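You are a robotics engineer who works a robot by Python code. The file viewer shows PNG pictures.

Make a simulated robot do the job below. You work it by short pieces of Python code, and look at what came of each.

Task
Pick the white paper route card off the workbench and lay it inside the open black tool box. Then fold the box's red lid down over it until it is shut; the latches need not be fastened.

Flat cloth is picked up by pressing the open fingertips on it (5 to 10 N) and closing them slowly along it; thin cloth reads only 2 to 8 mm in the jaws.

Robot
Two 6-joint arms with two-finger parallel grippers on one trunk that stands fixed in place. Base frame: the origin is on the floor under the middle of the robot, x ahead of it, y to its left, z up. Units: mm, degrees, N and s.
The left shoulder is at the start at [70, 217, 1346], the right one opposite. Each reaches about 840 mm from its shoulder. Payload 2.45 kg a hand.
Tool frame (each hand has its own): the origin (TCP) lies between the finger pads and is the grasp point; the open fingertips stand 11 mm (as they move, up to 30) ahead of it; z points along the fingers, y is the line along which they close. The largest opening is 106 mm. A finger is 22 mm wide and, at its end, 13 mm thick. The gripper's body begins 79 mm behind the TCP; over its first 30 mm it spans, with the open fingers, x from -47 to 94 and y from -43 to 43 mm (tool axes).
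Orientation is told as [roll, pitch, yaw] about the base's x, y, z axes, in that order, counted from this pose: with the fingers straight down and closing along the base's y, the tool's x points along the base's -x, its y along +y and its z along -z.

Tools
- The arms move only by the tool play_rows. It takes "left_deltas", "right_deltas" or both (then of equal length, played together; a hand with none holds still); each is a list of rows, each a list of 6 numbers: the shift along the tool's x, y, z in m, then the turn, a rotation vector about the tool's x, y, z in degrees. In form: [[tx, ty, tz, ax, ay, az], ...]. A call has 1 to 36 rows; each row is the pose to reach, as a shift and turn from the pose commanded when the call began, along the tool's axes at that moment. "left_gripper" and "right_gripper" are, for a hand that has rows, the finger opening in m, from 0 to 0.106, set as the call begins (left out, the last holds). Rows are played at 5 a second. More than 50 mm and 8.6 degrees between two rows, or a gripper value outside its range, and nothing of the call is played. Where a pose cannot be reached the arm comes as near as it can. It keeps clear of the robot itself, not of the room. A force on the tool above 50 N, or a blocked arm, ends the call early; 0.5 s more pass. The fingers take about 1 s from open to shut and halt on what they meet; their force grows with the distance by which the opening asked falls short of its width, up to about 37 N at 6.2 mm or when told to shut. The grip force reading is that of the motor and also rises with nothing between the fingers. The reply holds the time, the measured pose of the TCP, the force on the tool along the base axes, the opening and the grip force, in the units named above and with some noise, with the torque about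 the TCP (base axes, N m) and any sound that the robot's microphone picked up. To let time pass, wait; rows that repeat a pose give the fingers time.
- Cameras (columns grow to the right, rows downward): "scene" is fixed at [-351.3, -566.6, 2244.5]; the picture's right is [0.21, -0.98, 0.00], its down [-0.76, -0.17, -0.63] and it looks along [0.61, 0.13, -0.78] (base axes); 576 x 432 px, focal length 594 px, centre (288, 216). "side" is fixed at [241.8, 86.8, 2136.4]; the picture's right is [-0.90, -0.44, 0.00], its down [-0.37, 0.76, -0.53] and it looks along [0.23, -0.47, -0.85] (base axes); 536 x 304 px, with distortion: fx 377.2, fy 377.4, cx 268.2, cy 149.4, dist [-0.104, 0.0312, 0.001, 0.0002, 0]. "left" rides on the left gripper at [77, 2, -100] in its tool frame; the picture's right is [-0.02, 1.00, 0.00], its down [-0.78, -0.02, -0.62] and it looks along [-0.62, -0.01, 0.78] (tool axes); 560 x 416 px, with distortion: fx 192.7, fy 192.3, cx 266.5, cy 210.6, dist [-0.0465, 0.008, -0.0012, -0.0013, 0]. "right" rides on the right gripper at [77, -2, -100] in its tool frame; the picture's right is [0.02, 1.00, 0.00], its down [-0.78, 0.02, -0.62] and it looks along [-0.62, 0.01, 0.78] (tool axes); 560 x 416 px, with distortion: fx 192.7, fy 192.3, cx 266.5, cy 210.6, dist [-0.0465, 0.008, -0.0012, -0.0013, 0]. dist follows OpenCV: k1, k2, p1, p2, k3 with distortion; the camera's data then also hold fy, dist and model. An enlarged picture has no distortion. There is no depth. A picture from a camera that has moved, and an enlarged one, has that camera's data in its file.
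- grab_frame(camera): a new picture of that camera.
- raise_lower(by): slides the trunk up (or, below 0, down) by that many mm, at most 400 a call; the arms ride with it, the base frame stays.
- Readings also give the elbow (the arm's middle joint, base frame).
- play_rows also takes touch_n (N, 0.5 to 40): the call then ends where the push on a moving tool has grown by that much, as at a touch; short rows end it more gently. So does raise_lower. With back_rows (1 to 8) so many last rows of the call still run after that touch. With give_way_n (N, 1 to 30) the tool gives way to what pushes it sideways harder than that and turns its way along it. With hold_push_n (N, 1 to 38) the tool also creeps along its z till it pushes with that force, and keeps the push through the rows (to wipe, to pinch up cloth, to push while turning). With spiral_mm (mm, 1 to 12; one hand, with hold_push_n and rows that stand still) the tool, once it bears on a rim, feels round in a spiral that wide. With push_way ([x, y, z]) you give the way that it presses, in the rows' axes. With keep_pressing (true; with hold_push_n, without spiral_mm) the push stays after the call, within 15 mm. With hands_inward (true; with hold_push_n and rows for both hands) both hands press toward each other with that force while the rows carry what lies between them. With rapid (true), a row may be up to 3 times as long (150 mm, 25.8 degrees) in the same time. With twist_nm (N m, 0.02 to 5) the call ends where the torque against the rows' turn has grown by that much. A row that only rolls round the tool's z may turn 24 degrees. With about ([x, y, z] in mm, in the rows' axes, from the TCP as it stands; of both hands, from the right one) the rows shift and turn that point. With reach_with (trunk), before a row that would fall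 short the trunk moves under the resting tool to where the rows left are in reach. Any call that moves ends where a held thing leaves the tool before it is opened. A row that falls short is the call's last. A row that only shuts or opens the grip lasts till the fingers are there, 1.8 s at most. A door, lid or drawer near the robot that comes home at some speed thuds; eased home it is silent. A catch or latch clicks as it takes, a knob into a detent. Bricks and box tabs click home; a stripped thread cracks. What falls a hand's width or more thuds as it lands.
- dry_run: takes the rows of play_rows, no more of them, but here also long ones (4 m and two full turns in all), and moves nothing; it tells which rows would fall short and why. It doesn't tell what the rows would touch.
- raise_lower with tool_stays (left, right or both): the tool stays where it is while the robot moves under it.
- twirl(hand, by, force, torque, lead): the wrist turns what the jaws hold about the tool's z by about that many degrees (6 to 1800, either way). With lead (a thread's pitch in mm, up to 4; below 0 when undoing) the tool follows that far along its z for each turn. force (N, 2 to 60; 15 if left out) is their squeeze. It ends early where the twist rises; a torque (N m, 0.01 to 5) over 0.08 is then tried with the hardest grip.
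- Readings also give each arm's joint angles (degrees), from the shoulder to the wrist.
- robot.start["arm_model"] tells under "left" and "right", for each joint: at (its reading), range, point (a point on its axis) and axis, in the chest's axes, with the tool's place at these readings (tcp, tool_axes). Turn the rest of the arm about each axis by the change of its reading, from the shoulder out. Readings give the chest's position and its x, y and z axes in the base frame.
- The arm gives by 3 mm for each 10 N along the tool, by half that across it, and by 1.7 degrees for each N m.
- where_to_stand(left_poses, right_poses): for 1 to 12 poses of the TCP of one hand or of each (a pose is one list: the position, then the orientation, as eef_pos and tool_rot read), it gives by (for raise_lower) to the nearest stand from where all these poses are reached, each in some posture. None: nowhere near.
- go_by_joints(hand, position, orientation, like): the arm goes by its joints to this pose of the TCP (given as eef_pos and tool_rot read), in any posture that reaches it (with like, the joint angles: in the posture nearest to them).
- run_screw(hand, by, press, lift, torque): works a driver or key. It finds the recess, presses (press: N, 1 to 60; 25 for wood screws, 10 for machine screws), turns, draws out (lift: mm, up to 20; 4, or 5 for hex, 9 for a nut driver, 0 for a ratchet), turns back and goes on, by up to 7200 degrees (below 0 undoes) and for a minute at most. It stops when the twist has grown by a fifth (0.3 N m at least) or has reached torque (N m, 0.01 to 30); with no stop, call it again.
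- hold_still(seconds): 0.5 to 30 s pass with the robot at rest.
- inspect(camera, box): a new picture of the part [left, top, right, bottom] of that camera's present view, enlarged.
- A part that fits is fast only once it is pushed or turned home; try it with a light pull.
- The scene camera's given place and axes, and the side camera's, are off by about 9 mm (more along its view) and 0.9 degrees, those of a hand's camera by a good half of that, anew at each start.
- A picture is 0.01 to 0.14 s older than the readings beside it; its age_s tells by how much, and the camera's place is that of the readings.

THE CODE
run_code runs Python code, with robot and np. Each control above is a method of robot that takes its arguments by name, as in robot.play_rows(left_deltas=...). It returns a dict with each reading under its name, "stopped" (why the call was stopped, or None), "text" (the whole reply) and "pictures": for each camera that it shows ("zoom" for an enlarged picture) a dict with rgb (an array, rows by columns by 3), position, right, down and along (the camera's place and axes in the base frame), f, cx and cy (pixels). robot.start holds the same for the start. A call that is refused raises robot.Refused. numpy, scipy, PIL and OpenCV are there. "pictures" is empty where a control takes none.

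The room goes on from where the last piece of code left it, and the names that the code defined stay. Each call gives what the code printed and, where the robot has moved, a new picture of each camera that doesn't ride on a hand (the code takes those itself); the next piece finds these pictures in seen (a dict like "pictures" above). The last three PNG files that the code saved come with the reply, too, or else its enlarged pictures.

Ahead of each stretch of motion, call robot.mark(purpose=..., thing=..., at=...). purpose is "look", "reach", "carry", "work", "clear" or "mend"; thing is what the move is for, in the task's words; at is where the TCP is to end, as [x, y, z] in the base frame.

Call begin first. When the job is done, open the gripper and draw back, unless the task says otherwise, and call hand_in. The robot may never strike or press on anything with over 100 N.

Request:
begin()

```text
The code runs in /workdir/runs/start0.
t: 0.0
left_eef_pos: [401.3, 335.8, 1231.5]
left_tool_rot: [0.0, 0.1, 0.1]
left_ft_force: [-0.1, 0.2, 0.0]
left_ft_torque: [0.03, 0.01, 0.0]
left_finger_gap: 105.7
left_grip_force: 0.0
left_joint angles: [-2.1, 133.7, 0.0, 119.1, 129.0, -68.4, 22.2]
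left_elbow: [107.9, 430.7, 1551.7]
right_eef_pos: [323.4, -458.5, 1398.1]
right_tool_rot: [0.1, 0.1, 0.0]
right_ft_force: [0.1, 0.0, 0.2]
right_ft_torque: [0.0, 0.02, -0.02]
right_finger_gap: 106.1
right_grip_force: 0.0
right_joint angles: [30.2, 113.9, 0.0, 101.2, 119.2, -115.1, 11.2]
right_elbow: [38.1, -489.9, 1465.4]
trunk travel left (down, up): [-819.0, 121.0]
chest position: [1.8, -0.6, 1346.4]
chest axes: [[1.0, 0.0004, -0.0017], [-0.0004, 1.0, 0.0004], [0.0017, -0.0004, 1.0]]
at 0 s; pictures: scene, side
```

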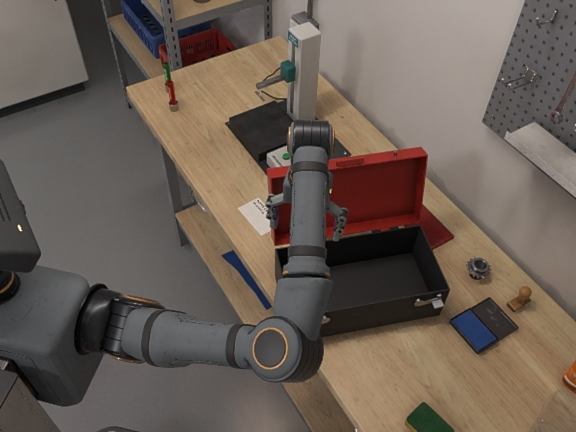

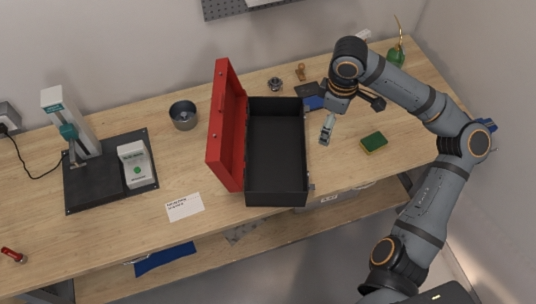

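```python
from PIL import Image
import json
print(robot.start.keys())
for k,v in robot.start['pictures'].items():
    print(k, {a:(b if a!='rgb' else b.shape) for a,b in v.items()})
print(robot.start['arm_model'])
def save(p,name,s=1):
    im=Image.fromarray(p['rgb'])
    if s!=1: im=im.resize((int(im.width*s),int(im.height*s)),Image.LANCZOS)
    im.save(name)
P0={}
for c in ['scene','side','left','right']:
    P0[c]=robot.grab_frame(camera=c)['pictures'][c]
save(P0['side'],'side.png',2.5); save(P0['left'],'left.png',2); save(P0['right'],'right.png',2)
```

```text
dict_keys(['stopped', 'text', 't', 'left_eef_pos', 'left_tool_rot', 'left_ft_force', 'left_ft_torque', 'left_finger_gap', 'left_grip_force', 'left_joint angles', 'left_elbow', 'right_eef_pos', 'right_tool_rot', 'right_ft_force', 'right_ft_torque', 'right_finger_gap', 'right_grip_force', 'right_joint angles', 'right_elbow', 'trunk travel left (down, up)', 'chest position', 'chest axes', 'pictures', 'arm_model'])
scene {'position': array([-351.3, -566.6, 2244.5]), 'right': array([ 0.2139, -0.9769,  0.    ]), 'down': array([-0.7608, -0.1665, -0.6273]), 'along': array([ 0.6128,  0.1341, -0.7788]), 'f': 593.5, 'cx': 288.0, 'cy': 216.0, 'age_s': 0.024, 'rgb': (432, 576, 3)}
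right {'position': array([ 246.1, -460.6, 1497.9]), 'right': array([-2.410e-02,  9.997e-01,  4.000e-04]), 'down': array([0.7837, 0.0186, 0.6209]), 'along': array([ 0.6207,  0.0153, -0.7839]), 'f': 192.7, 'cx': 266.5, 'cy': 210.6, 'fy': 192.3, 'dist': array([-0.0465,  0.008 , -0.0012, -0.0013,  0.    ]), 'model': 'radial', 'age_s': 0.038, 'rgb': (416, 560, 3)}
left {'position': array([ 325.6,  337.7, 1331.5]), 'right': array([2.110e-02, 9.998e-01, 9.000e-04]), 'down': array([ 0.784 , -0.0171,  0.6205]), 'along': array([ 0.6204, -0.0124, -0.7842]), 'f': 192.7, 'cx': 266.5, 'cy': 210.6, 'fy': 192.3, 'dist': array([-0.0465,  0.008 , -0.0012, -0.0013,  0.    ]), 'model': 'radial', 'age_s': 0.035, 'rgb': (416, 560, 3)}
side {'position': array([ 241.8,   86.8, 2136.4]), 'right': array([-0.8983, -0.4393,  0.    ]), 'down': array([-0.3735,  0.7638, -0.5264]), 'along': array([ 0.2313, -0.4729, -0.8502]), 'f': 377.2, 'cx': 268.2, 'cy': 149.4, 'fy': 377.4, 'dist': array([-0.104 ,  0.0312,  0.001 ,  0.0002,  0.    ]), 'model': 'radial', 'age_s': 0.031, 'rgb': (304, 536, 3)}
{'left': {'at': [-2.1, 133.69, 0.0, 119.08, 129.0, -68.4, 22.21], 'range': [[-66.0, 170.0], [-23.0, 147.0], [0.0, 0.0], [2.0, 144.0], [-164.0, 164.0], [-115.0, 55.0], [-172.0, 172.0]], 'point': [[67.7, 148.2, 0.5], [67.7, 217.3, 0.5], [69.8, 281.8, 62.1], [104.4, 432.5, 204.8], [208.3, 415.0, 184.4], [397.2, 337.9, 104.2], [397.3, 337.9, 49.2]], 'axis': [[0.0, -1.0, 0.0004], [0.9994, 0.0, -0.0348], [0.0, 0.0, 0.0], [-0.0252, 0.6905, -0.7229], [-0.8617, 0.3516, 0.3658], [-0.3779, -0.9258, -0.0005], [-0.0026, 0.0005, 1.0]], 'slides': [False, False, False, False, False, False, False], 'tcp': [397.8, 337.8, -112.8], 'tool_axes': [[-1.0, 0.0, -0.0026], [0.0, 1.0, -0.0005], [0.0026, -0.0005, -1.0]]}, 'right': {'at': [30.23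, 113.94, 0.0, 101.18, 119.17, -115.14, 11.24], 'range': [[-66.0, 170.0], [-23.0, 147.0], [0.0, 0.0], [2.0, 144.0], [-164.0, 164.0], [-115.0, 55.0], [-172.0, 172.0]], 'point': [[67.7, -147.1, 0.6], [67.7, -216.1, 0.6], [49.4, -297.7, 32.0], [32.2, -488.1, 119.9], [122.7, -496.3, 177.1], [317.0, -457.4, 270.8], [317.2, -457.4, 215.8]], 'axis': [[0.0, -1.0, 0.0004], [-0.8632, -0.0002, -0.5049], [0.0, 0.0, 0.0], [-0.4615, 0.4061, 0.7887], [0.8865, 0.1774, 0.4273], [0.1956, -0.9807, 0.0014], [0.003, -0.0008, -1.0]], 'slides': [False, False, False, False, False, False, False], 'tcp': [317.7, -457.6, 53.8], 'tool_axes': [[-1.0, -0.0008, -0.003], [-0.0008, 1.0, -0.0008], [0.003, -0.0008, -1.0]]}}
at 0 s; pictures: side.png, left.png, right.png
```

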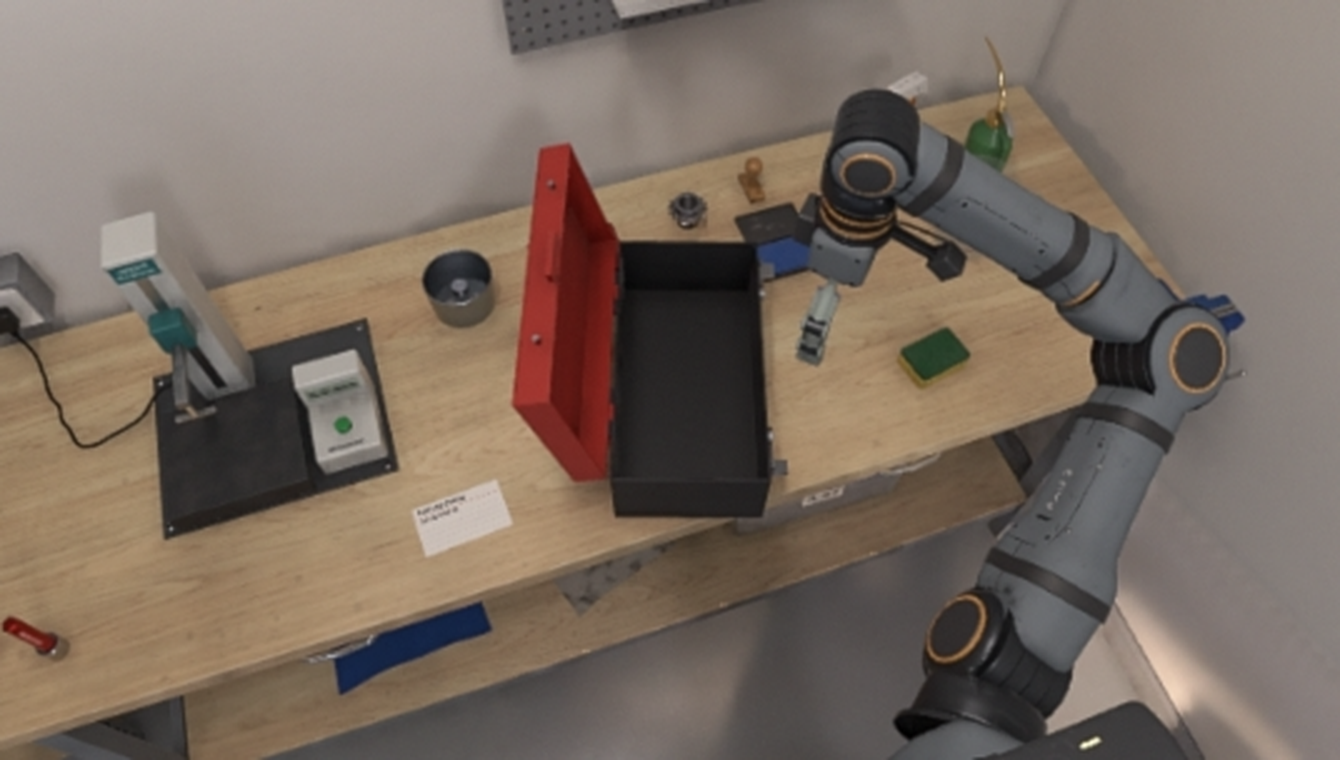

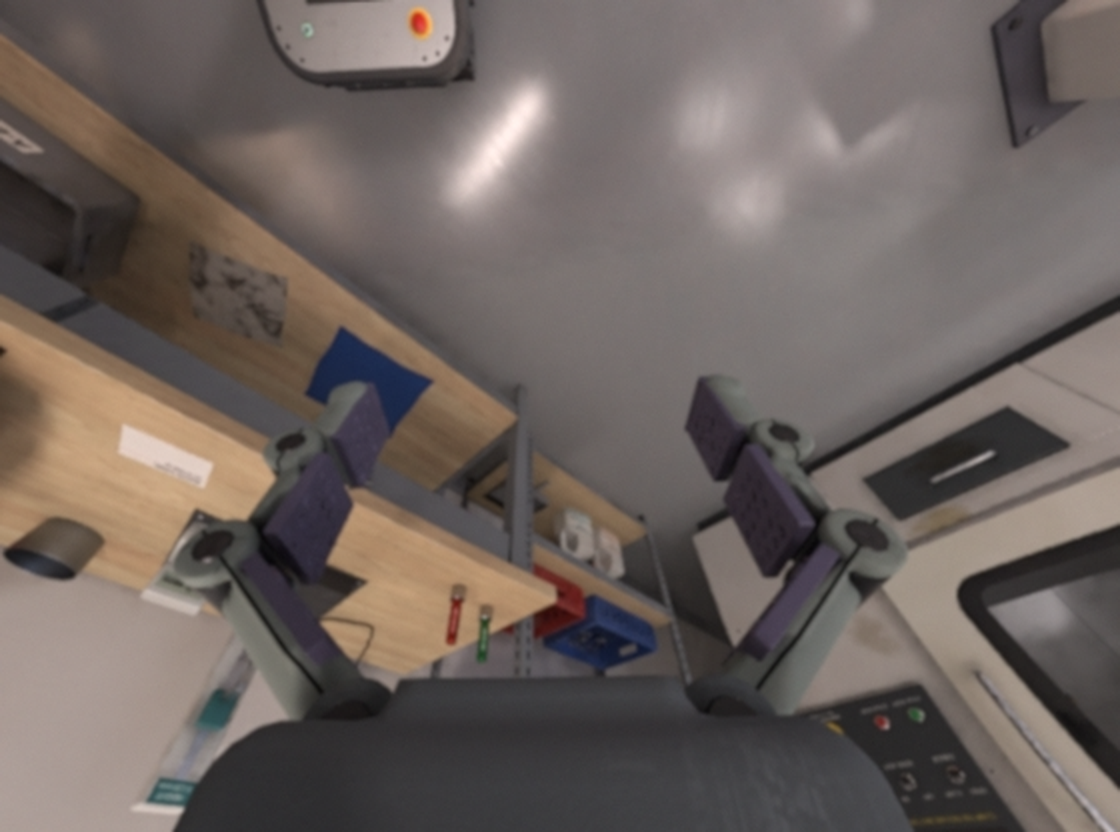

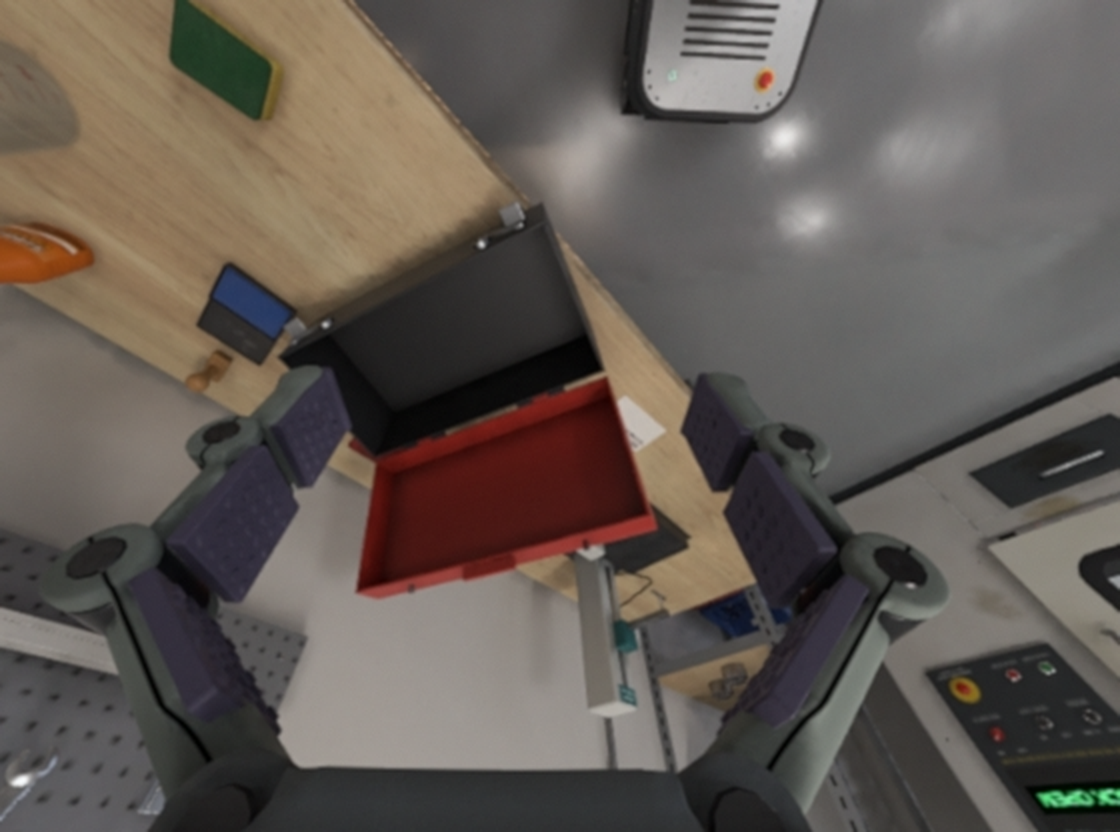

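```python
Z={}
def zoom(cam,box,name=None):
    r=robot.inspect(camera=cam,box=box)
    p=r['pictures']['zoom']
    if name:
        Z[name]=p; save(p,name+'.png')
        print(name,{a:(b if a!='rgb' else b.shape) for a,b in p.items()})
    return p
zoom('side',[150,175,230,235],'side_card')
zoom('scene',[215,175,305,250],'scene_card')
zoom('left',[40,190,130,260],'left_card')
```

```text
side_card {'position': array([ 241.8,   86.8, 2136.4]), 'right': array([-0.8983, -0.4393,  0.    ]), 'down': array([-0.3735,  0.7638, -0.5264]), 'along': array([ 0.2313, -0.4729, -0.8502]), 'f': 1888.7, 'cx': 664.1, 'cy': -128.4, 'age_s': 0.031, 'rgb': (306, 536, 3)}
scene_card {'position': array([-351.3, -566.6, 2244.5]), 'right': array([ 0.2139, -0.9769,  0.    ]), 'down': array([-0.7608, -0.1665, -0.6273]), 'along': array([ 0.6128,  0.1341, -0.7788]), 'f': 3418.3, 'cx': 449.3, 'cy': 236.2, 'age_s': 0.024, 'rgb': (432, 576, 3)}
left_card {'position': array([ 325.6,  337.7, 1331.5]), 'right': array([2.110e-02, 9.998e-01, 9.000e-04]), 'down': array([ 0.784 , -0.0171,  0.6205]), 'along': array([ 0.6204, -0.0124, -0.7842]), 'f': 1078.7, 'cx': 1336.6, 'cy': 119.1, 'age_s': 0.035, 'rgb': (414, 560, 3)}
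at 0 s; pictures: side_card.png, scene_card.png, left_card.png
```

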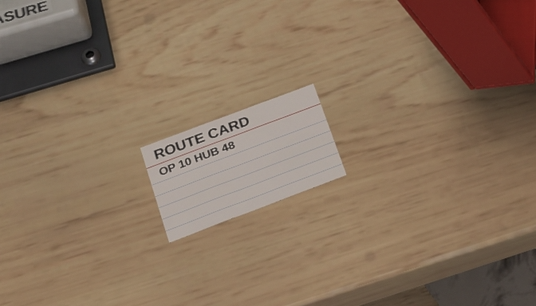

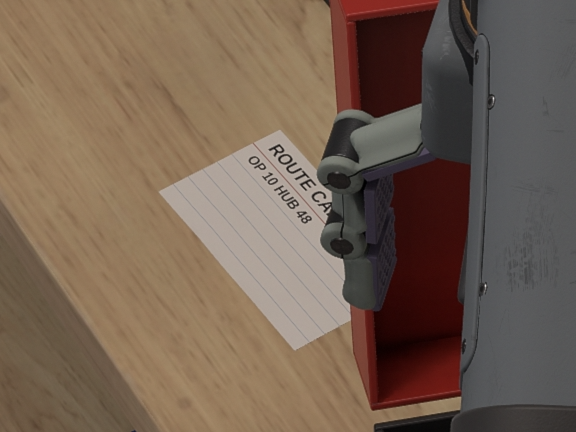

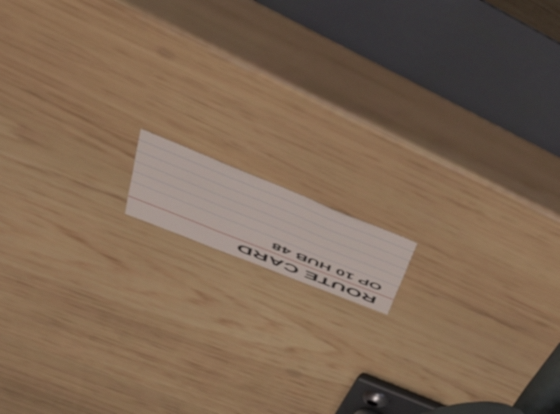

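```python
zoom('side',[190,50,330,215],'side_box')
zoom('scene',[255,135,465,345],'scene_box')
zoom('right',[130,90,340,310],'right_box')
for n in ['side_box','scene_box','right_box']: save(Z[n],n+'.png',2)
```

```text
side_box {'position': array([ 241.8,   86.8, 2136.4]), 'right': array([-0.8983, -0.4393,  0.    ]), 'down': array([-0.3735,  0.7638, -0.5264]), 'along': array([ 0.2313, -0.4729, -0.8502]), 'f': 693.3, 'cx': 283.2, 'cy': 184.9, 'age_s': 0.031, 'rgb': (306, 536, 3)}
scene_box {'position': array([-351.3, -566.6, 2244.5]), 'right': array([ 0.2139, -0.9769,  0.    ]), 'down': array([-0.7608, -0.1665, -0.6273]), 'along': array([ 0.6128,  0.1341, -0.7788]), 'f': 1220.8, 'cx': 139.9, 'cy': 166.6, 'age_s': 0.024, 'rgb': (432, 576, 3)}
right_box {'position': array([ 246.1, -460.6, 1497.9]), 'right': array([-2.410e-02,  9.997e-01,  4.000e-04]), 'down': array([0.7837, 0.0186, 0.6209]), 'along': array([ 0.6207,  0.0153, -0.7839]), 'f': 349.7, 'cx': 339.5, 'cy': 226.4, 'age_s': 0.038, 'rgb': (414, 560, 3)}
at 0 s; pictures: side_box.png, scene_box.png, right_box.png
```

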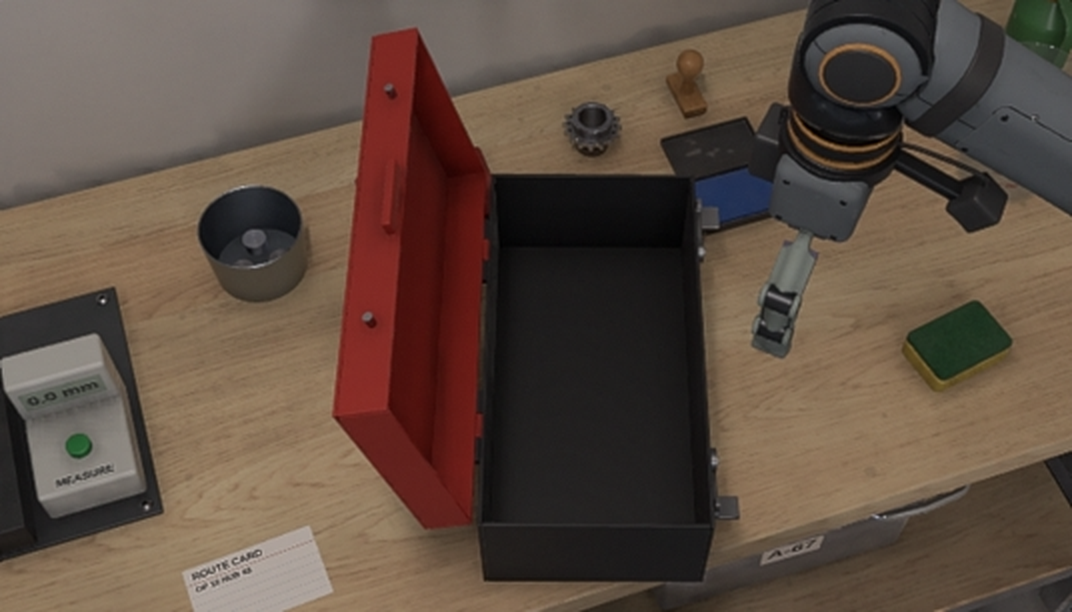

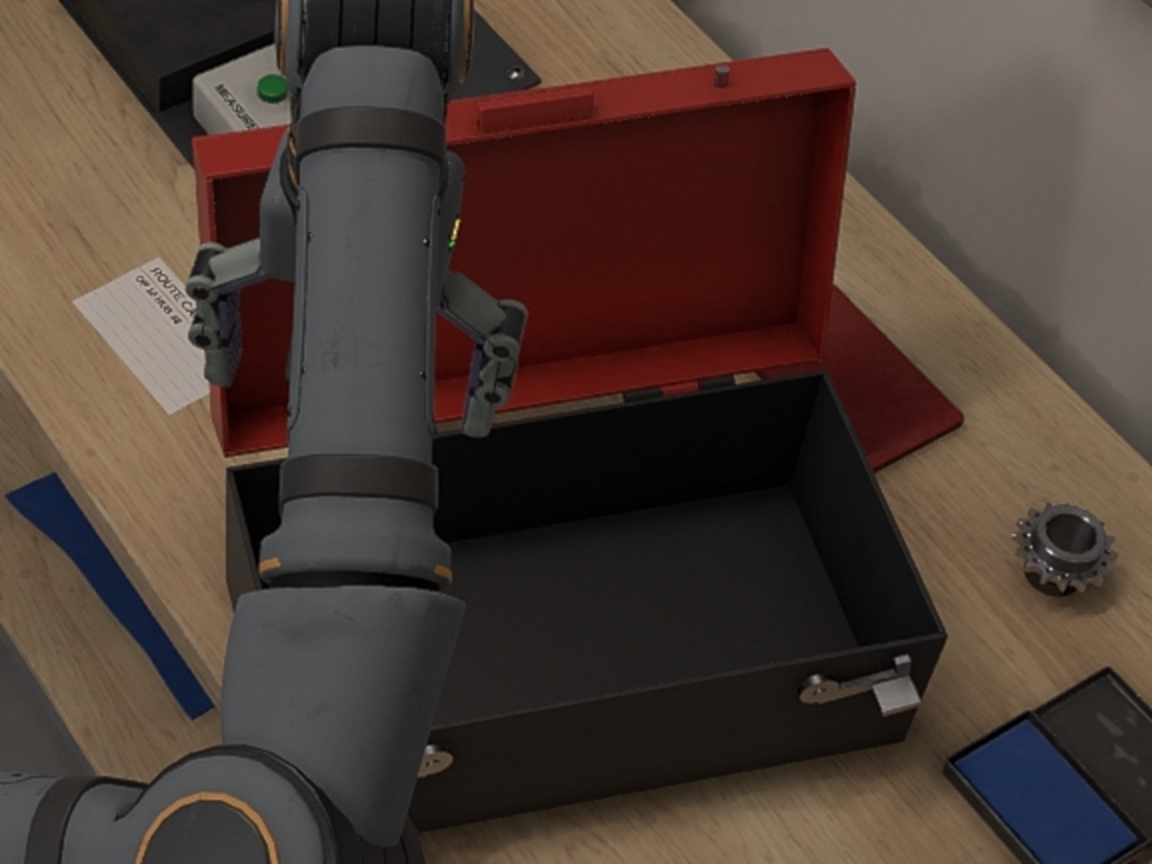

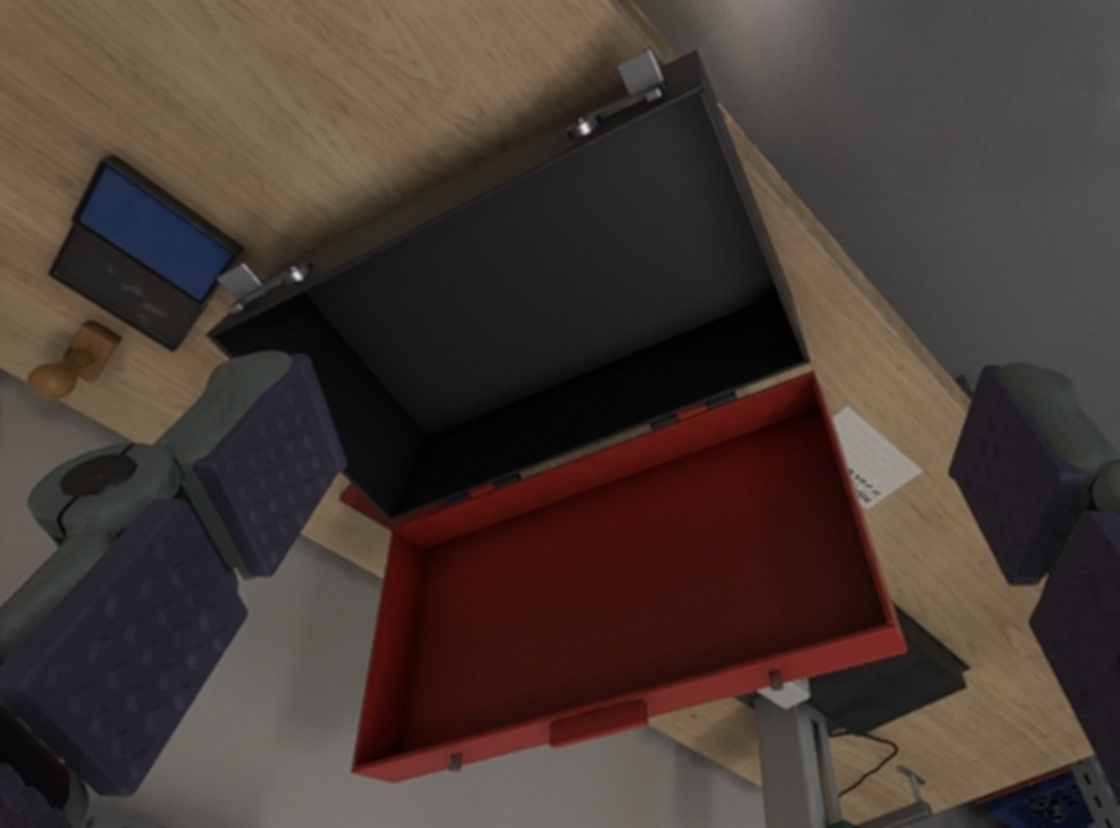

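```python
import cv2
np.set_printoptions(precision=1,suppress=True,linewidth=150)
def ray(p,u,v):
    if 'dist' in p:
        K=np.array([[p['f'],0,p['cx']],[0,p.get('fy',p['f']),p['cy']],[0,0,1]])
        x,y=cv2.undistortPointsIter(np.array([[[u,v]]],float),K,np.array(p['dist'],float),None,None,(3,100,1e-9))[0,0]
    else:
        x=(u-p['cx'])/p['f']; y=(v-p['cy'])/p['f']
    d=x*p['right']+y*p['down']+p['along']
    return np.array(p['position'],float),d/np.linalg.norm(d)
def proj(p,X):
    X=np.atleast_2d(X).astype(float)-p['position']
    c=np.stack([X@p['right'],X@p['down'],X@p['along']],1)
    K=np.array([[p['f'],0,p['cx']],[0,p.get('fy',p['f']),p['cy']],[0,0,1]])
    return cv2.projectPoints(c,np.zeros(3),np.zeros(3),K,np.array(p.get('dist',np.zeros(5)),float))[0][:,0]
def tri(obs):
    A=np.zeros((3,3));b=np.zeros(3);R=[ray(*o) for o in obs]
    for o,d in R:
        M=np.eye(3)-np.outer(d,d);A+=M;b+=M@o
    X=np.linalg.solve(A,b)
    return X,np.array([np.linalg.norm(np.cross(X-o,d)) for o,d in R])
def onz(p,u,v,z):
    o,d=ray(p,u,v);return o+d*(z-o[2])/d[2]
sb,cb,rb=Z['side_box'],Z['scene_box'],Z['right_box']
sc,cc,lc=Z['side_card'],Z['scene_card'],Z['left_card']
h=lambda p,u,v:(p,u/2,v/2)
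OBS={
'card_TL':[(sc,140.5,148),(cc,281,129),(lc,388,315),h(rb,866,509)],
'card_TR':[(sc,313.5,83.5),(lc,125,212)],
'card_BR':[(sc,346.5,175),(cc,296,350.5),(lc,141,129),h(rb,848,407)],
'card_BL':[(sc,169.5,242),(cc,159,191.5),(lc,417,243),h(rb,921,470)],
'rim_hinge_near':[h(sb,477,524),h(cb,227,467),h(rb,809,361)],
'rim_hinge_far':[h(sb,492,175),h(cb,826,373),h(rb,390,518)],
'rim_latch_far':[h(sb,694,178),h(cb,946,636),h(rb,208,335)],
'rim_latch_near':[h(sb,713,526),h(rb,708,85)],
'lid_in_near':[h(sb,388,411),h(cb,208,177),h(rb,897,624)],
'lid_out_near':[h(sb,334,416),h(cb,194,138),h(rb,907,652)],
'lid_in_far':[h(sb,417,29),h(cb,855,82),h(rb,353,770)],
'lid_out_far':[h(sb,372,37),h(cb,829,49),h(rb,391,782)],
'lid_low_in_near':[h(sb,473,523),h(cb,226,456),h(rb,813,372)],
'floor_hinge_far':[h(sb,499,247),h(cb,790,485),h(rb,427,433)],
'bot_latch_near':[h(sb,702,581),h(rb,696,50)],
'pin_far':[h(sb,389,88),h(cb,722,69),h(rb,455,768)],
}
PT={}
for k,o in OBS.items():
    X,e=tri(o);PT[k]=X;print(k,X,e)
```

```text
card_TL [ 795.1 -230.6  896.2] [14.6 26.6  8.5  4.8]
card_TR [ 720.7 -329.6  901.8] [4.7 4.7]
card_BR [ 653.6 -276.1  896.2] [15.2 25.2  8.3  3.4]
card_BL [ 737.1 -180.7  896.5] [15.  24.3  8.   3.3]
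rim_hinge_near [ 536.1 -349.4 1002.3] [17.7 19.7  4. ]
rim_hinge_far [ 707.  -716.3 1003.8] [18.  31.9 15.3]
rim_latch_far [ 513.1 -803.8 1009.8] [18.5 30.5 16.6]
rim_latch_near [ 346.4 -442.1 1020.7] [11.1 11.1]
lid_in_near [ 583.8 -323.1 1221.2] [12.6 20.6  9.9]
lid_out_near [ 621.6 -305.7 1212.7] [12.8 21.9 10.7]
lid_in_far [ 753.3 -685.2 1222.9] [17.9 30.8 15.9]
lid_out_far [ 791.6 -668.7 1211.7] [18.2 31.8 17. ]
lid_low_in_near [ 539.5 -346.9 1009.9] [15.7 19.6  6. ]
floor_hinge_far [ 705.7 -716.8  875. ] [19.3 31.4 13.3]
bot_latch_near [ 346.9 -446.5  890. ] [10.9 10.9]
pin_far [ 738.2 -606.4 1229.2] [16.5 29.  14.9]
at 0 s; pictures: none, as the robot has not moved
```

```python
zoom('side',[300,85,370,155],'side_grip')
zoom('scene',[260,180,356,252],'scene_grip')
zoom('right',[100,150,440,330],'right_grip')
for n in ['side_grip','scene_grip','right_grip']: save(Z[n],n+'.png',2)
tcp=np.array(robot.start['right_eef_pos'])
for n in ['side_grip','scene_grip','right_grip']:
    print(n,2*proj(Z[n],[tcp+[sx*11,sy*53,-11] for sy in (1,-1) for sx in (1,-1)]))
```

```text
side_grip {'position': array([ 241.8,   86.8, 2136.4]), 'right': array([-0.9, -0.4,  0. ]), 'down': array([-0.4,  0.8, -0.5]), 'along': array([ 0.2, -0.5, -0.9]), 'f': 1632.4, 'cx': -23.6, 'cy': 281.9, 'age_s': 0.031, 'rgb': (306, 536, 3)}
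scene_grip {'position': array([-351.3, -566.6, 2244.5]), 'right': array([ 0.2, -1. ,  0. ]), 'down': array([-0.8, -0.2, -0.6]), 'along': array([ 0.6,  0.1, -0.8]), 'f': 3560.7, 'cx': 168.0, 'cy': 216.0, 'age_s': 0.024, 'rgb': (432, 576, 3)}
right_grip {'position': array([ 246.1, -460.6, 1497.9]), 'right': array([-0.,  1.,  0.]), 'down': array([0.8, 0. , 0.6]), 'along': array([ 0.6,  0. , -0.8]), 'f': 302.1, 'cx': 272.5, 'cy': 157.0, 'age_s': 0.038, 'rgb': (414, 560, 3)}
side_grip [[440.3 504.6]
 [515.9 534.5]
 [575.8 226.9]
 [648.1 253.8]]
scene_grip [[267.3 363.6]
 [235.9 471.5]
 [939.6 477.5]
 [916.2 588.2]]
right_grip [[769.3 320.1]
 [795.6 239.9]
 [317.5 311.7]
 [295.6 229.5]]
at 0 s; pictures: side_grip.png, scene_grip.png, right_grip.png
```

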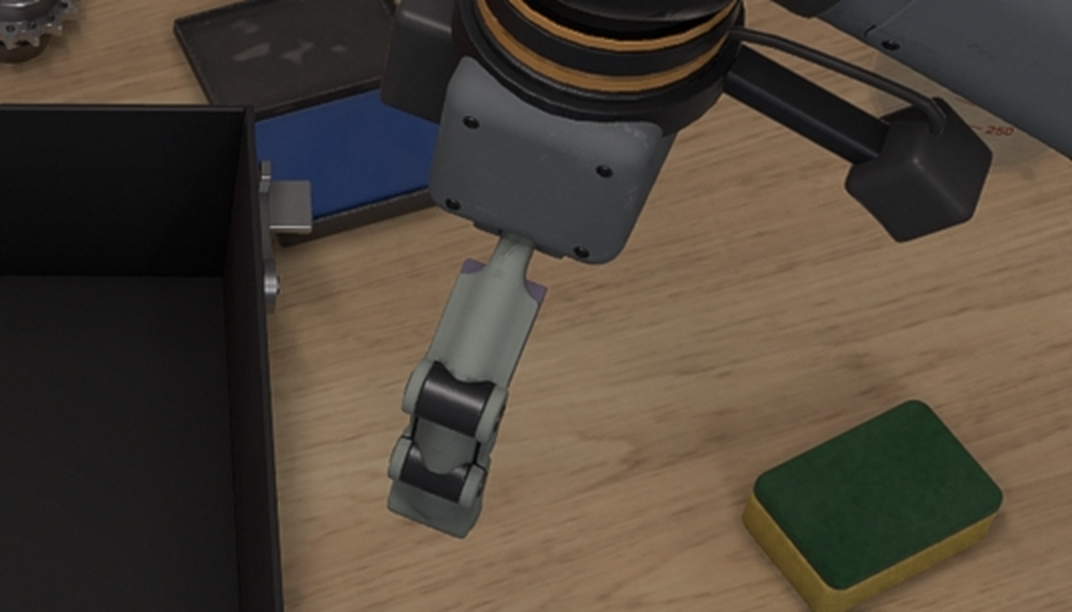

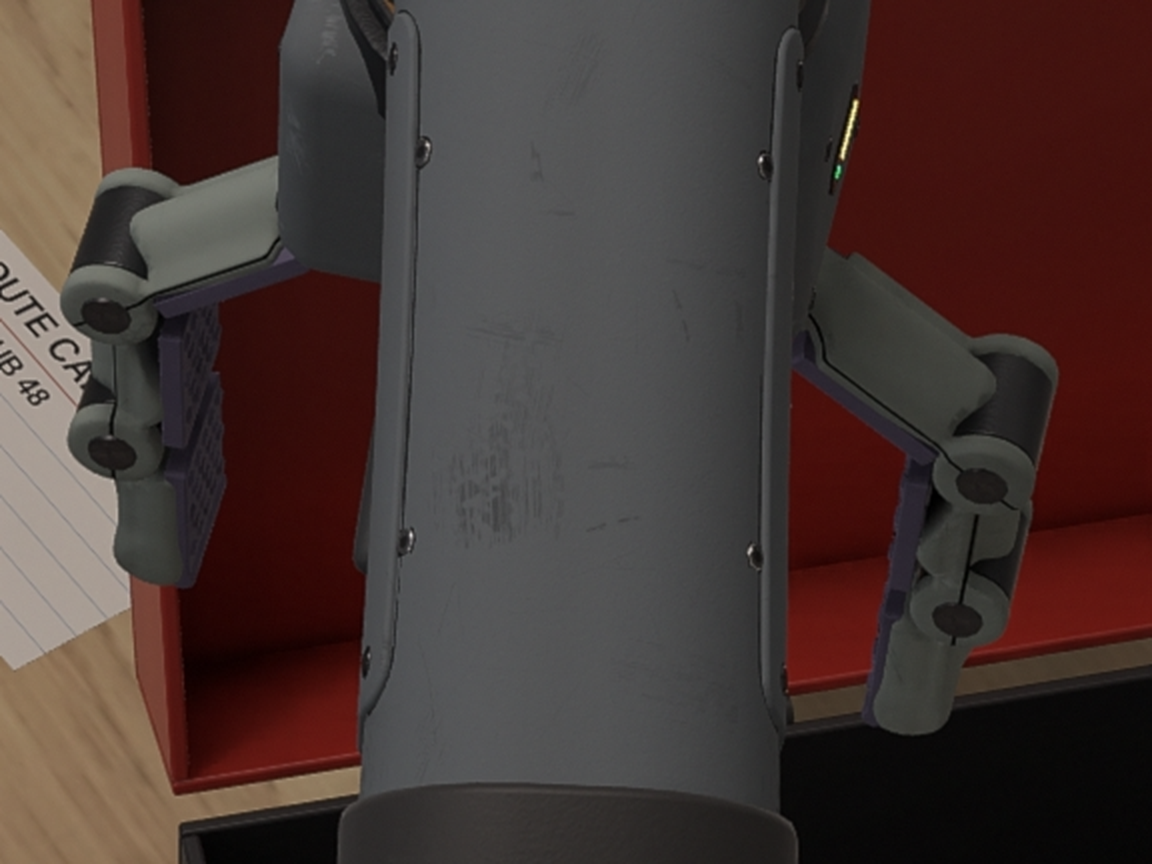

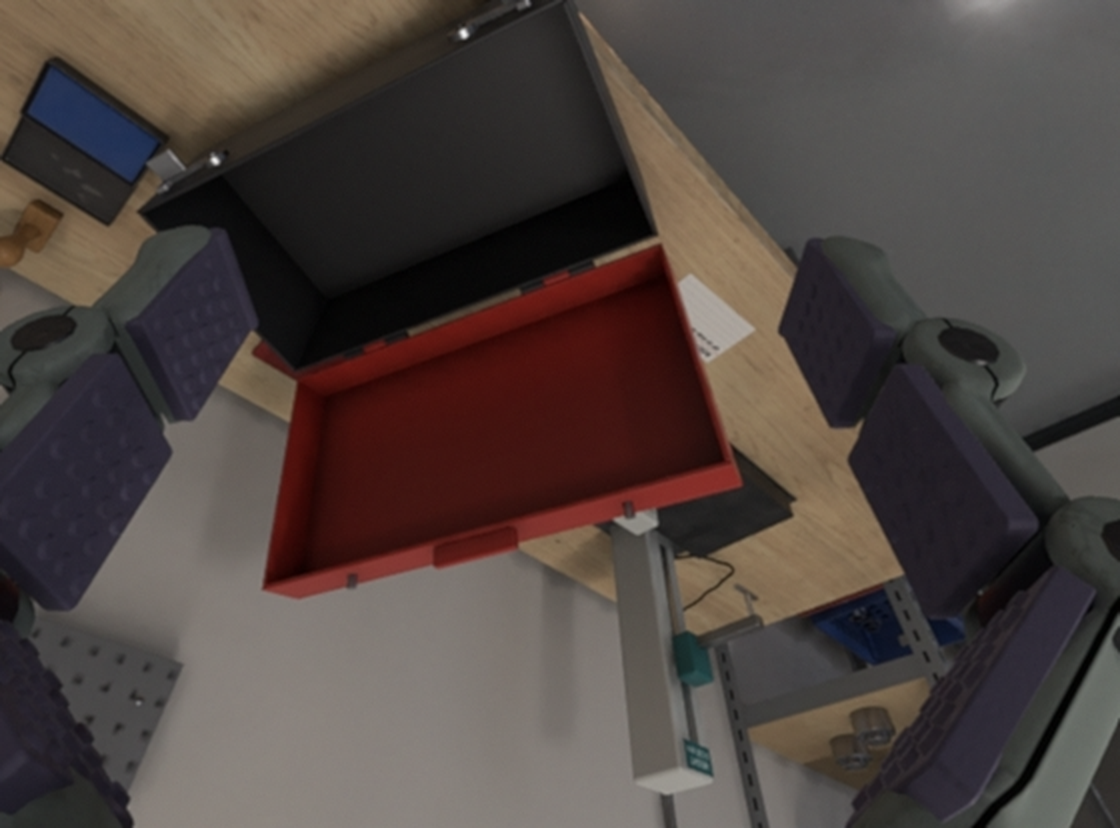

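```python
from PIL import ImageDraw
def grid(p,name,s=2,step=50):
    im=Image.fromarray(p['rgb']); 
    a=np.asarray(im).astype(float); a=255*(a/255)**0.7
    im=Image.fromarray(a.astype(np.uint8)).resize((im.width*s,im.height*s),Image.LANCZOS)
    im.save(name)
    return im
zoom('right',[20,170,200,310],'rfL');zoom('right',[320,170,500,310],'rfR')
zoom('left',[70,170,250,310],'lfL');zoom('left',[310,170,490,310],'lfR')
def pair(a,b,name,s=1.5):
    ims=[]
    for n in (a,b):
        x=255*(Z[n]['rgb']/255.)**0.65
        ims.append(x.astype(np.uint8))
    im=Image.fromarray(np.hstack(ims)); im=im.resize((int(im.width*s),int(im.height*s)),Image.LANCZOS); im.save(name)
pair('rfL','rfR','p1.png');pair('lfL','lfR','p2.png')
```

```text
rfL {'position': array([ 246.1, -460.6, 1497.9]), 'right': array([-0.,  1.,  0.]), 'down': array([0.8, 0. , 0.6]), 'along': array([ 0.6,  0. , -0.8]), 'f': 534.5, 'cx': 735.6, 'cy': 118.1, 'age_s': 0.038, 'rgb': (414, 560, 3)}
rfR {'position': array([ 246.1, -460.6, 1497.9]), 'right': array([-0.,  1.,  0.]), 'down': array([0.8, 0. , 0.6]), 'along': array([ 0.6,  0. , -0.8]), 'f': 531.8, 'cx': -140.0, 'cy': 118.0, 'age_s': 0.038, 'rgb': (414, 560, 3)}
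lfL {'position': array([ 325.6,  337.7, 1331.5]), 'right': array([0., 1., 0.]), 'down': array([ 0.8, -0. ,  0.6]), 'along': array([ 0.6, -0. , -0.8]), 'f': 541.7, 'cx': 592.8, 'cy': 118.2, 'age_s': 0.035, 'rgb': (414, 560, 3)}
lfR {'position': array([ 325.6,  337.7, 1331.5]), 'right': array([0., 1., 0.]), 'down': array([ 0.8, -0. ,  0.6]), 'along': array([ 0.6, -0. , -0.8]), 'f': 533.4, 'cx': -111.4, 'cy': 118.1, 'age_s': 0.035, 'rgb': (414, 560, 3)}
at 0 s; pictures: lfR.png, p1.png, p2.png
```

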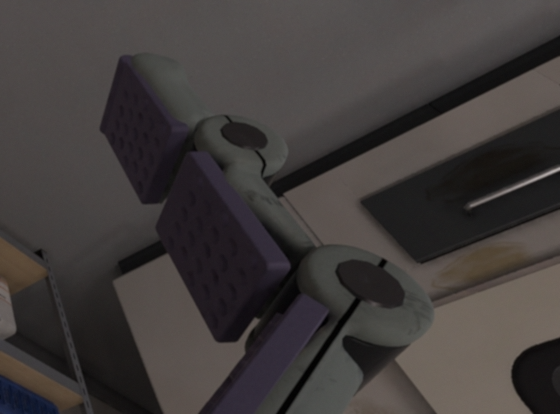

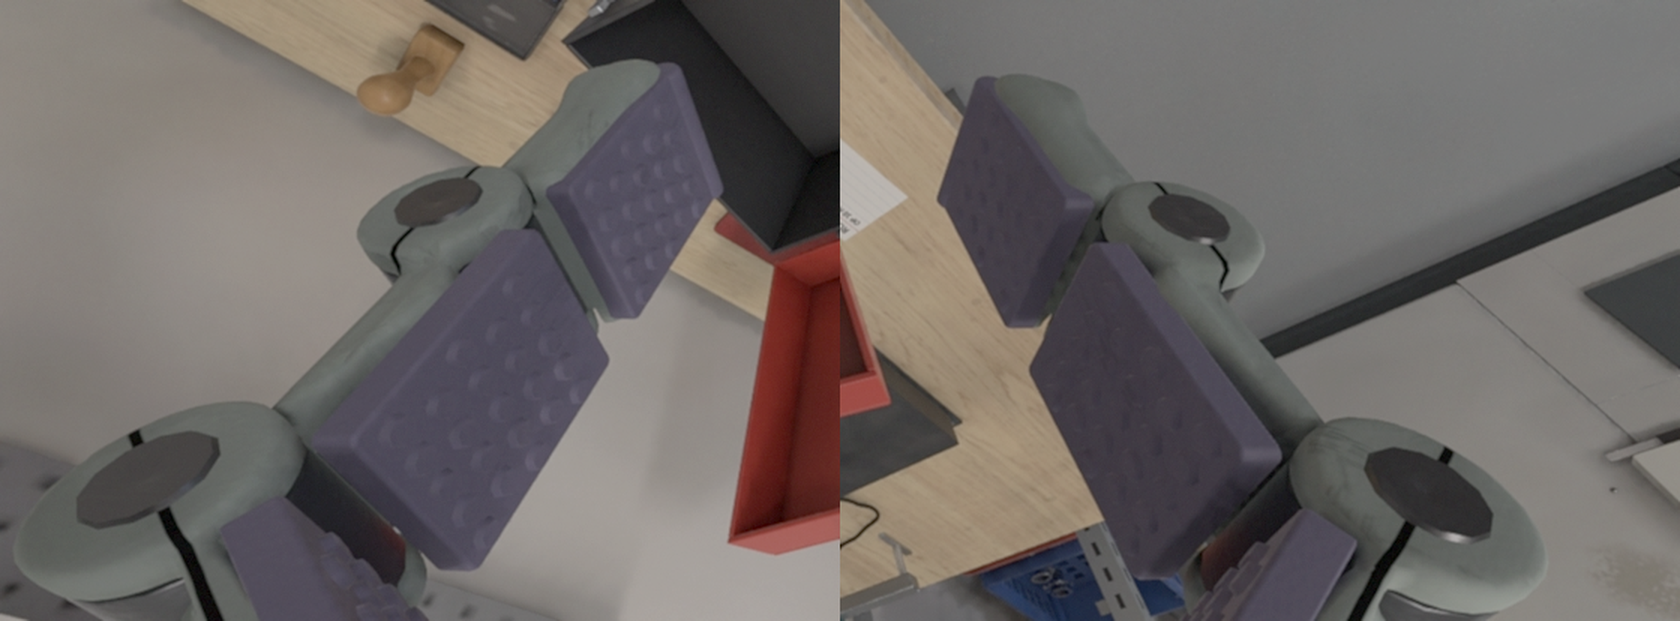

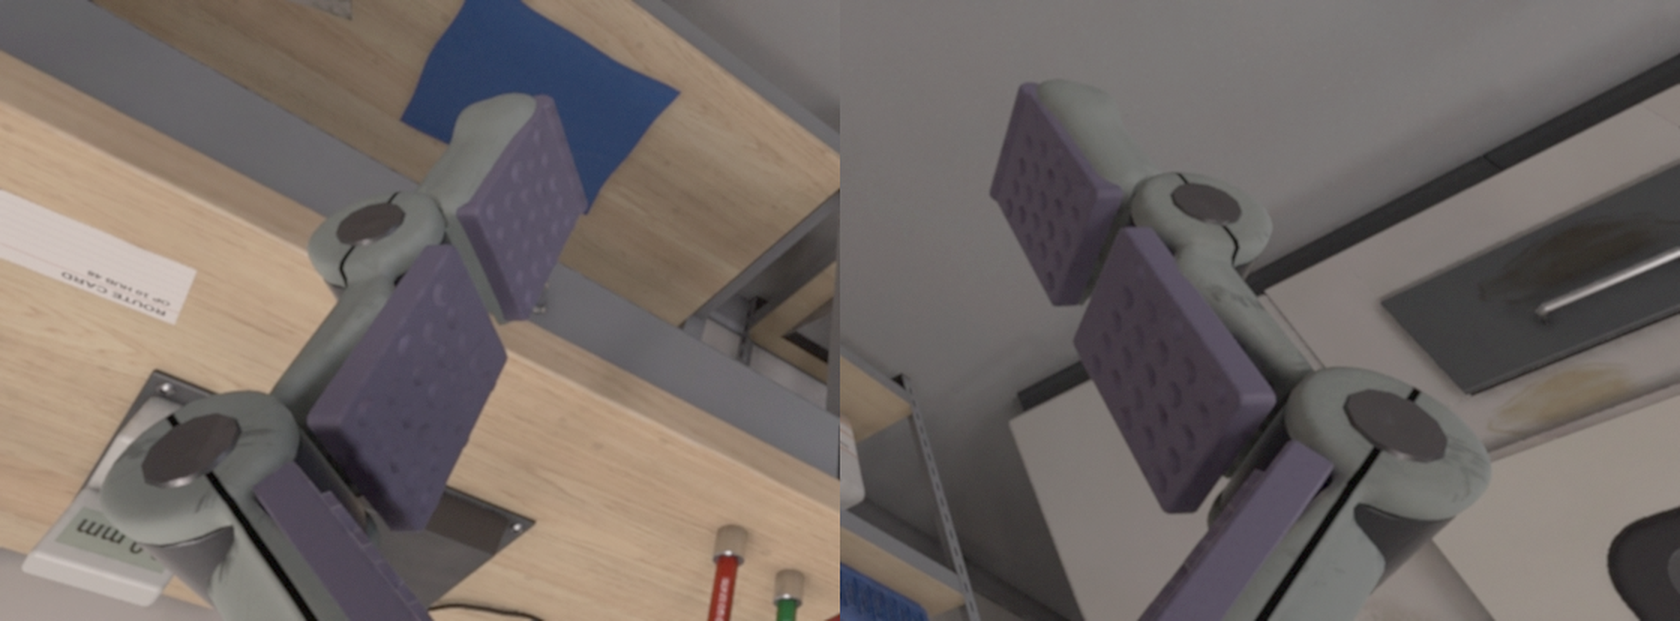

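```python
from scipy.spatial.transform import Rotation as Rot
from scipy.optimize import least_squares
R0=np.diag([-1.,1,-1])
def Rtool(rpy): return Rot.from_euler('xyz',rpy,degrees=True).as_matrix()@R0
def rpy_of(R): return Rot.from_matrix(R@R0.T).as_euler('xyz',degrees=True)
S=robot.start
TP={hn:(np.array(S[hn+'_eef_pos'],float),Rtool(S[hn+'_tool_rot'])) for hn in ('left','right')}
for n,p in Z.items():
    p['cam']='side' if n.startswith('side') else 'scene' if n.startswith('scene') else 'left' if n[0]=='l' else 'right'
for n,p in P0.items(): p['cam']=n
CAMS=['scene','side','left','right']
def corr(p,c):
    B=np.stack([p['right'],p['down'],p['along']],1)
    q=dict(p); q['position']=p['position']+B@c[:3]
    B2=B@Rot.from_rotvec(np.radians(c[3:6])).as_matrix()
    q['right'],q['down'],q['along']=B2.T
    return q
def norm_uv(p,u,v):
    o,d=ray(p,u,v); return np.array([d@p['right'],d@p['down']])/(d@p['along'])
def a(n,u,v): return (Z[n],(u%840)/1.5,v/1.5)
# finger features: (hand, feature, sign y, obs, sigma mm)
FO=[('right','J1',-1,a('rfL',438,202),.3),('right','J2',-1,a('rfL',150,478),.3),('right','A',-1,a('rfL',681,67),.7),('right','B',-1,a('rfL',724,192),.7),
('right','J1',1,a('rfR',1190,217),.3),('right','J2',1,a('rfR',1428,492),.3),('right','A',1,a('rfR',976,79),.7),('right','B',1,a('rfR',937,200),.7),
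('left','J1',-1,a('lfL',371,223),.3),('left','J2',-1,a('lfL',191,449),.3),('left','A',-1,a('lfL',553,99),.7),('left','B',-1,a('lfL',588,204),.7),
('left','J1',1,a('lfR',1207,203),.3),('left','J2',1,a('lfR',1396,424),.3),('left','A',1,a('lfR',1021,86),.7),('left','B',1,a('lfR',990,192),.7),
('right','J1',1,h(Z['scene_grip'],112,454),.4),('right','J2',1,h(Z['scene_grip'],106,316),.4),('right','J1',-1,h(Z['scene_grip'],957,620),.4),('right','J2',-1,h(Z['scene_grip'],982,487),.4),
('right','A',1,h(Z['scene_grip'],193,587),.8),('right','A',-1,h(Z['scene_grip'],863,722),.8),('right','B',1,h(Z['scene_grip'],226,484),.8),
('right','T',1,h(Z['side_grip'],427,523),1.5),('right','J1',1,h(Z['side_grip'],481,488),1.5),('right','J2',1,h(Z['side_grip'],500,420),1.5)]
def feat(k,s,g):
    return {'J1':[g[0],s*g[1],g[2]],'J2':[g[3],s*g[4],g[5]],'A':[g[6],s*g[7],g[8]],'B':[-g[6],s*g[7],g[8]],'T':[0,s*64,g[8]-1]}[k]
g0=np.array([13,63,-18,15,65,-50,10,53,11.]); gs=np.array([3,6,10,4,8,12,1,.7,1])
def ba(extra=None):
    keys=list(OBS)
    NU={k:[norm_uv(*o) for o in OBS[k]] for k in keys}
    NF=[norm_uv(*f[3]) for f in FO]
    def res(x):
        C={c:x[6*i:6*i+6] for i,c in enumerate(CAMS)}; g=x[24:33]; X=dict(zip(keys,x[33:].reshape(-1,3)))
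        r=[]
        for c in CAMS:
            s=np.array([9,9,20,.9,.9,.9])*(1 if c[0]=='s' else .6); r+=list(C[c]/s)
        r+=list((g-g0)/gs)
        cache={}
        def pr(p,P):
            if id(p) not in cache: cache[id(p)]=corr(p,C[p['cam']])
            q=cache[id(p)]; d=P-q['position']; z=d@q['along']
            return np.array([d@q['right'],d@q['down']])/z,z
        for k in keys:
            for o,n in zip(OBS[k],NU[k]):
                m,z=pr(o[0],X[k]); r+=list((m-n)*o[0]['f']/1.0)
        for f,n in zip(FO,NF):
            t,R=TP[f[0]]; m,z=pr(f[3][0],t+R@np.array(feat(f[1],f[2],g))); r+=list((m-n)*z/f[4])
        for grp in [[k for k in keys if k.startswith('card_')],[k for k in keys if k.startswith('rim_')],['lid_in_near','lid_in_far'],['lid_out_near','lid_out_far']]:
            zs=np.array([X[k][2] for k in grp]); r+=list((zs-zs.mean())/.5)
        r.append((X['bot_latch_near'][2]-X['card_BL'][2])/1.5)
        r+=list((X['bot_latch_near'][:2]-X['rim_latch_near'][:2])/1.)
        return np.array(r)
    x0=np.concatenate([np.zeros(24),g0]+[tri(OBS[k])[0] for k in keys])
    s=least_squares(res,x0,loss='soft_l1',f_scale=2.5,x_scale='jac')
    x=s.x; cov=np.linalg.inv(s.jac.T@s.jac); sd=np.sqrt(np.diag(cov))
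    C={c:x[6*i:6*i+6] for i,c in enumerate(CAMS)}
    print('rms',np.sqrt(np.mean(s.fun**2)),'max',abs(s.fun).max())
    for c in CAMS: print(c,np.round(C[c],2).tolist())
    print(x[24:33])
    X=dict(zip(keys,x[33:].reshape(-1,3)))
    for k,d in zip(keys,sd[33:].reshape(-1,3)): print(k,X[k],d)
    return C,X,x[24:33]
CC,PT,G=ba()
D=lambda a,b:np.linalg.norm(PT[a]-PT[b])
print(D('card_TL','card_TR'),D('card_BL','card_BR'),D('card_TL','card_BL'),D('card_TR','card_BR'))
print(D('rim_hinge_near','rim_hinge_far'),D('rim_latch_near','rim_latch_far'),D('rim_hinge_near','rim_latch_near'),D('rim_hinge_far','rim_latch_far'))
```

```text
rms 0.3971351746434598 max 1.762976833607601
scene [5.47, -1.09, -7.54, 0.92, 0.05, -1.42]
side [3.56, 0.14, -0.92, -0.38, 0.42, 0.24]
left [-1.3, -4.53, 2.42, 0.02, -0.11, 0.02]
right [5.44, -2.38, 17.89, -0.06, -0.1, 0.32]
[ 12.5  65.1 -19.7  12.5  66.  -51.5  10.8  52.9  10.8]
card_TL [ 793.1 -230.9  901.8] [3.5 2.1 3.4]
card_TR [ 709.1 -326.3  901.7] [3.2 2.2 3.4]
card_BR [ 652.4 -276.6  901.7] [2.8 1.9 3.3]
card_BL [ 735.6 -181.3  901.8] [3.1 2.  3.3]
rim_hinge_near [ 528.7 -349.7 1025.5] [2.3 1.6 2.8]
rim_hinge_far [ 697.2 -706.1 1025.5] [3.2 3.  2.8]
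rim_latch_far [ 511.8 -794.3 1025.5] [2.3 3.1 2.8]
rim_latch_near [ 341.4 -437.2 1025.6] [1.6 1.5 2.9]
lid_in_near [ 579.8 -323.9 1229.5] [2.  1.4 2.2]
lid_out_near [ 618.1 -306.5 1219.8] [2.2 1.5 2.3]
lid_in_far [ 751.6 -680.3 1229.5] [3.1 2.6 2.2]
lid_out_far [ 788.  -663.6 1219.7] [3.3 2.6 2.3]
lid_low_in_near [ 532.4 -347.5 1032.1] [2.6 1.6 3.7]
floor_hinge_far [ 694.  -704.8  905. ] [4.1 3.4 5. ]
bot_latch_near [ 341.4 -438.1  902. ] [1.8 1.6 3.6]
pin_far [ 735.1 -601.8 1236.4] [3.2 2.2 2.7]
127.15570166170346 126.51913158707889 75.91336600896265 75.31779464236539
394.21874203706835 395.7469949260308 206.75099010560163 205.3383891948589
at 0 s; pictures: none, as the robot has not moved
```

```python
def czoom(cam,box,name,s=2,gamma=.75):
    p=robot.inspect(camera=cam,box=[int(round(b)) for b in box])['pictures']['zoom']; p['cam']=cam
    Z[name]=p; q=corr(p,CC[cam]); 
    x=(255*(p['rgb']/255.)**gamma).astype(np.uint8); im=Image.fromarray(x); im.resize((int(im.width*s),int(im.height*s)),Image.LANCZOS).save(name+'.png')
    return q
e1=czoom('side',[100,180,300,290],'side_edge')
e2=czoom('left',[0,100,200,270],'left_edge')
e3=czoom('scene',[160,150,300,290],'scene_edge')
```

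```text
at 0 s; pictures: side_edge.png, left_edge.png, scene_edge.png
```

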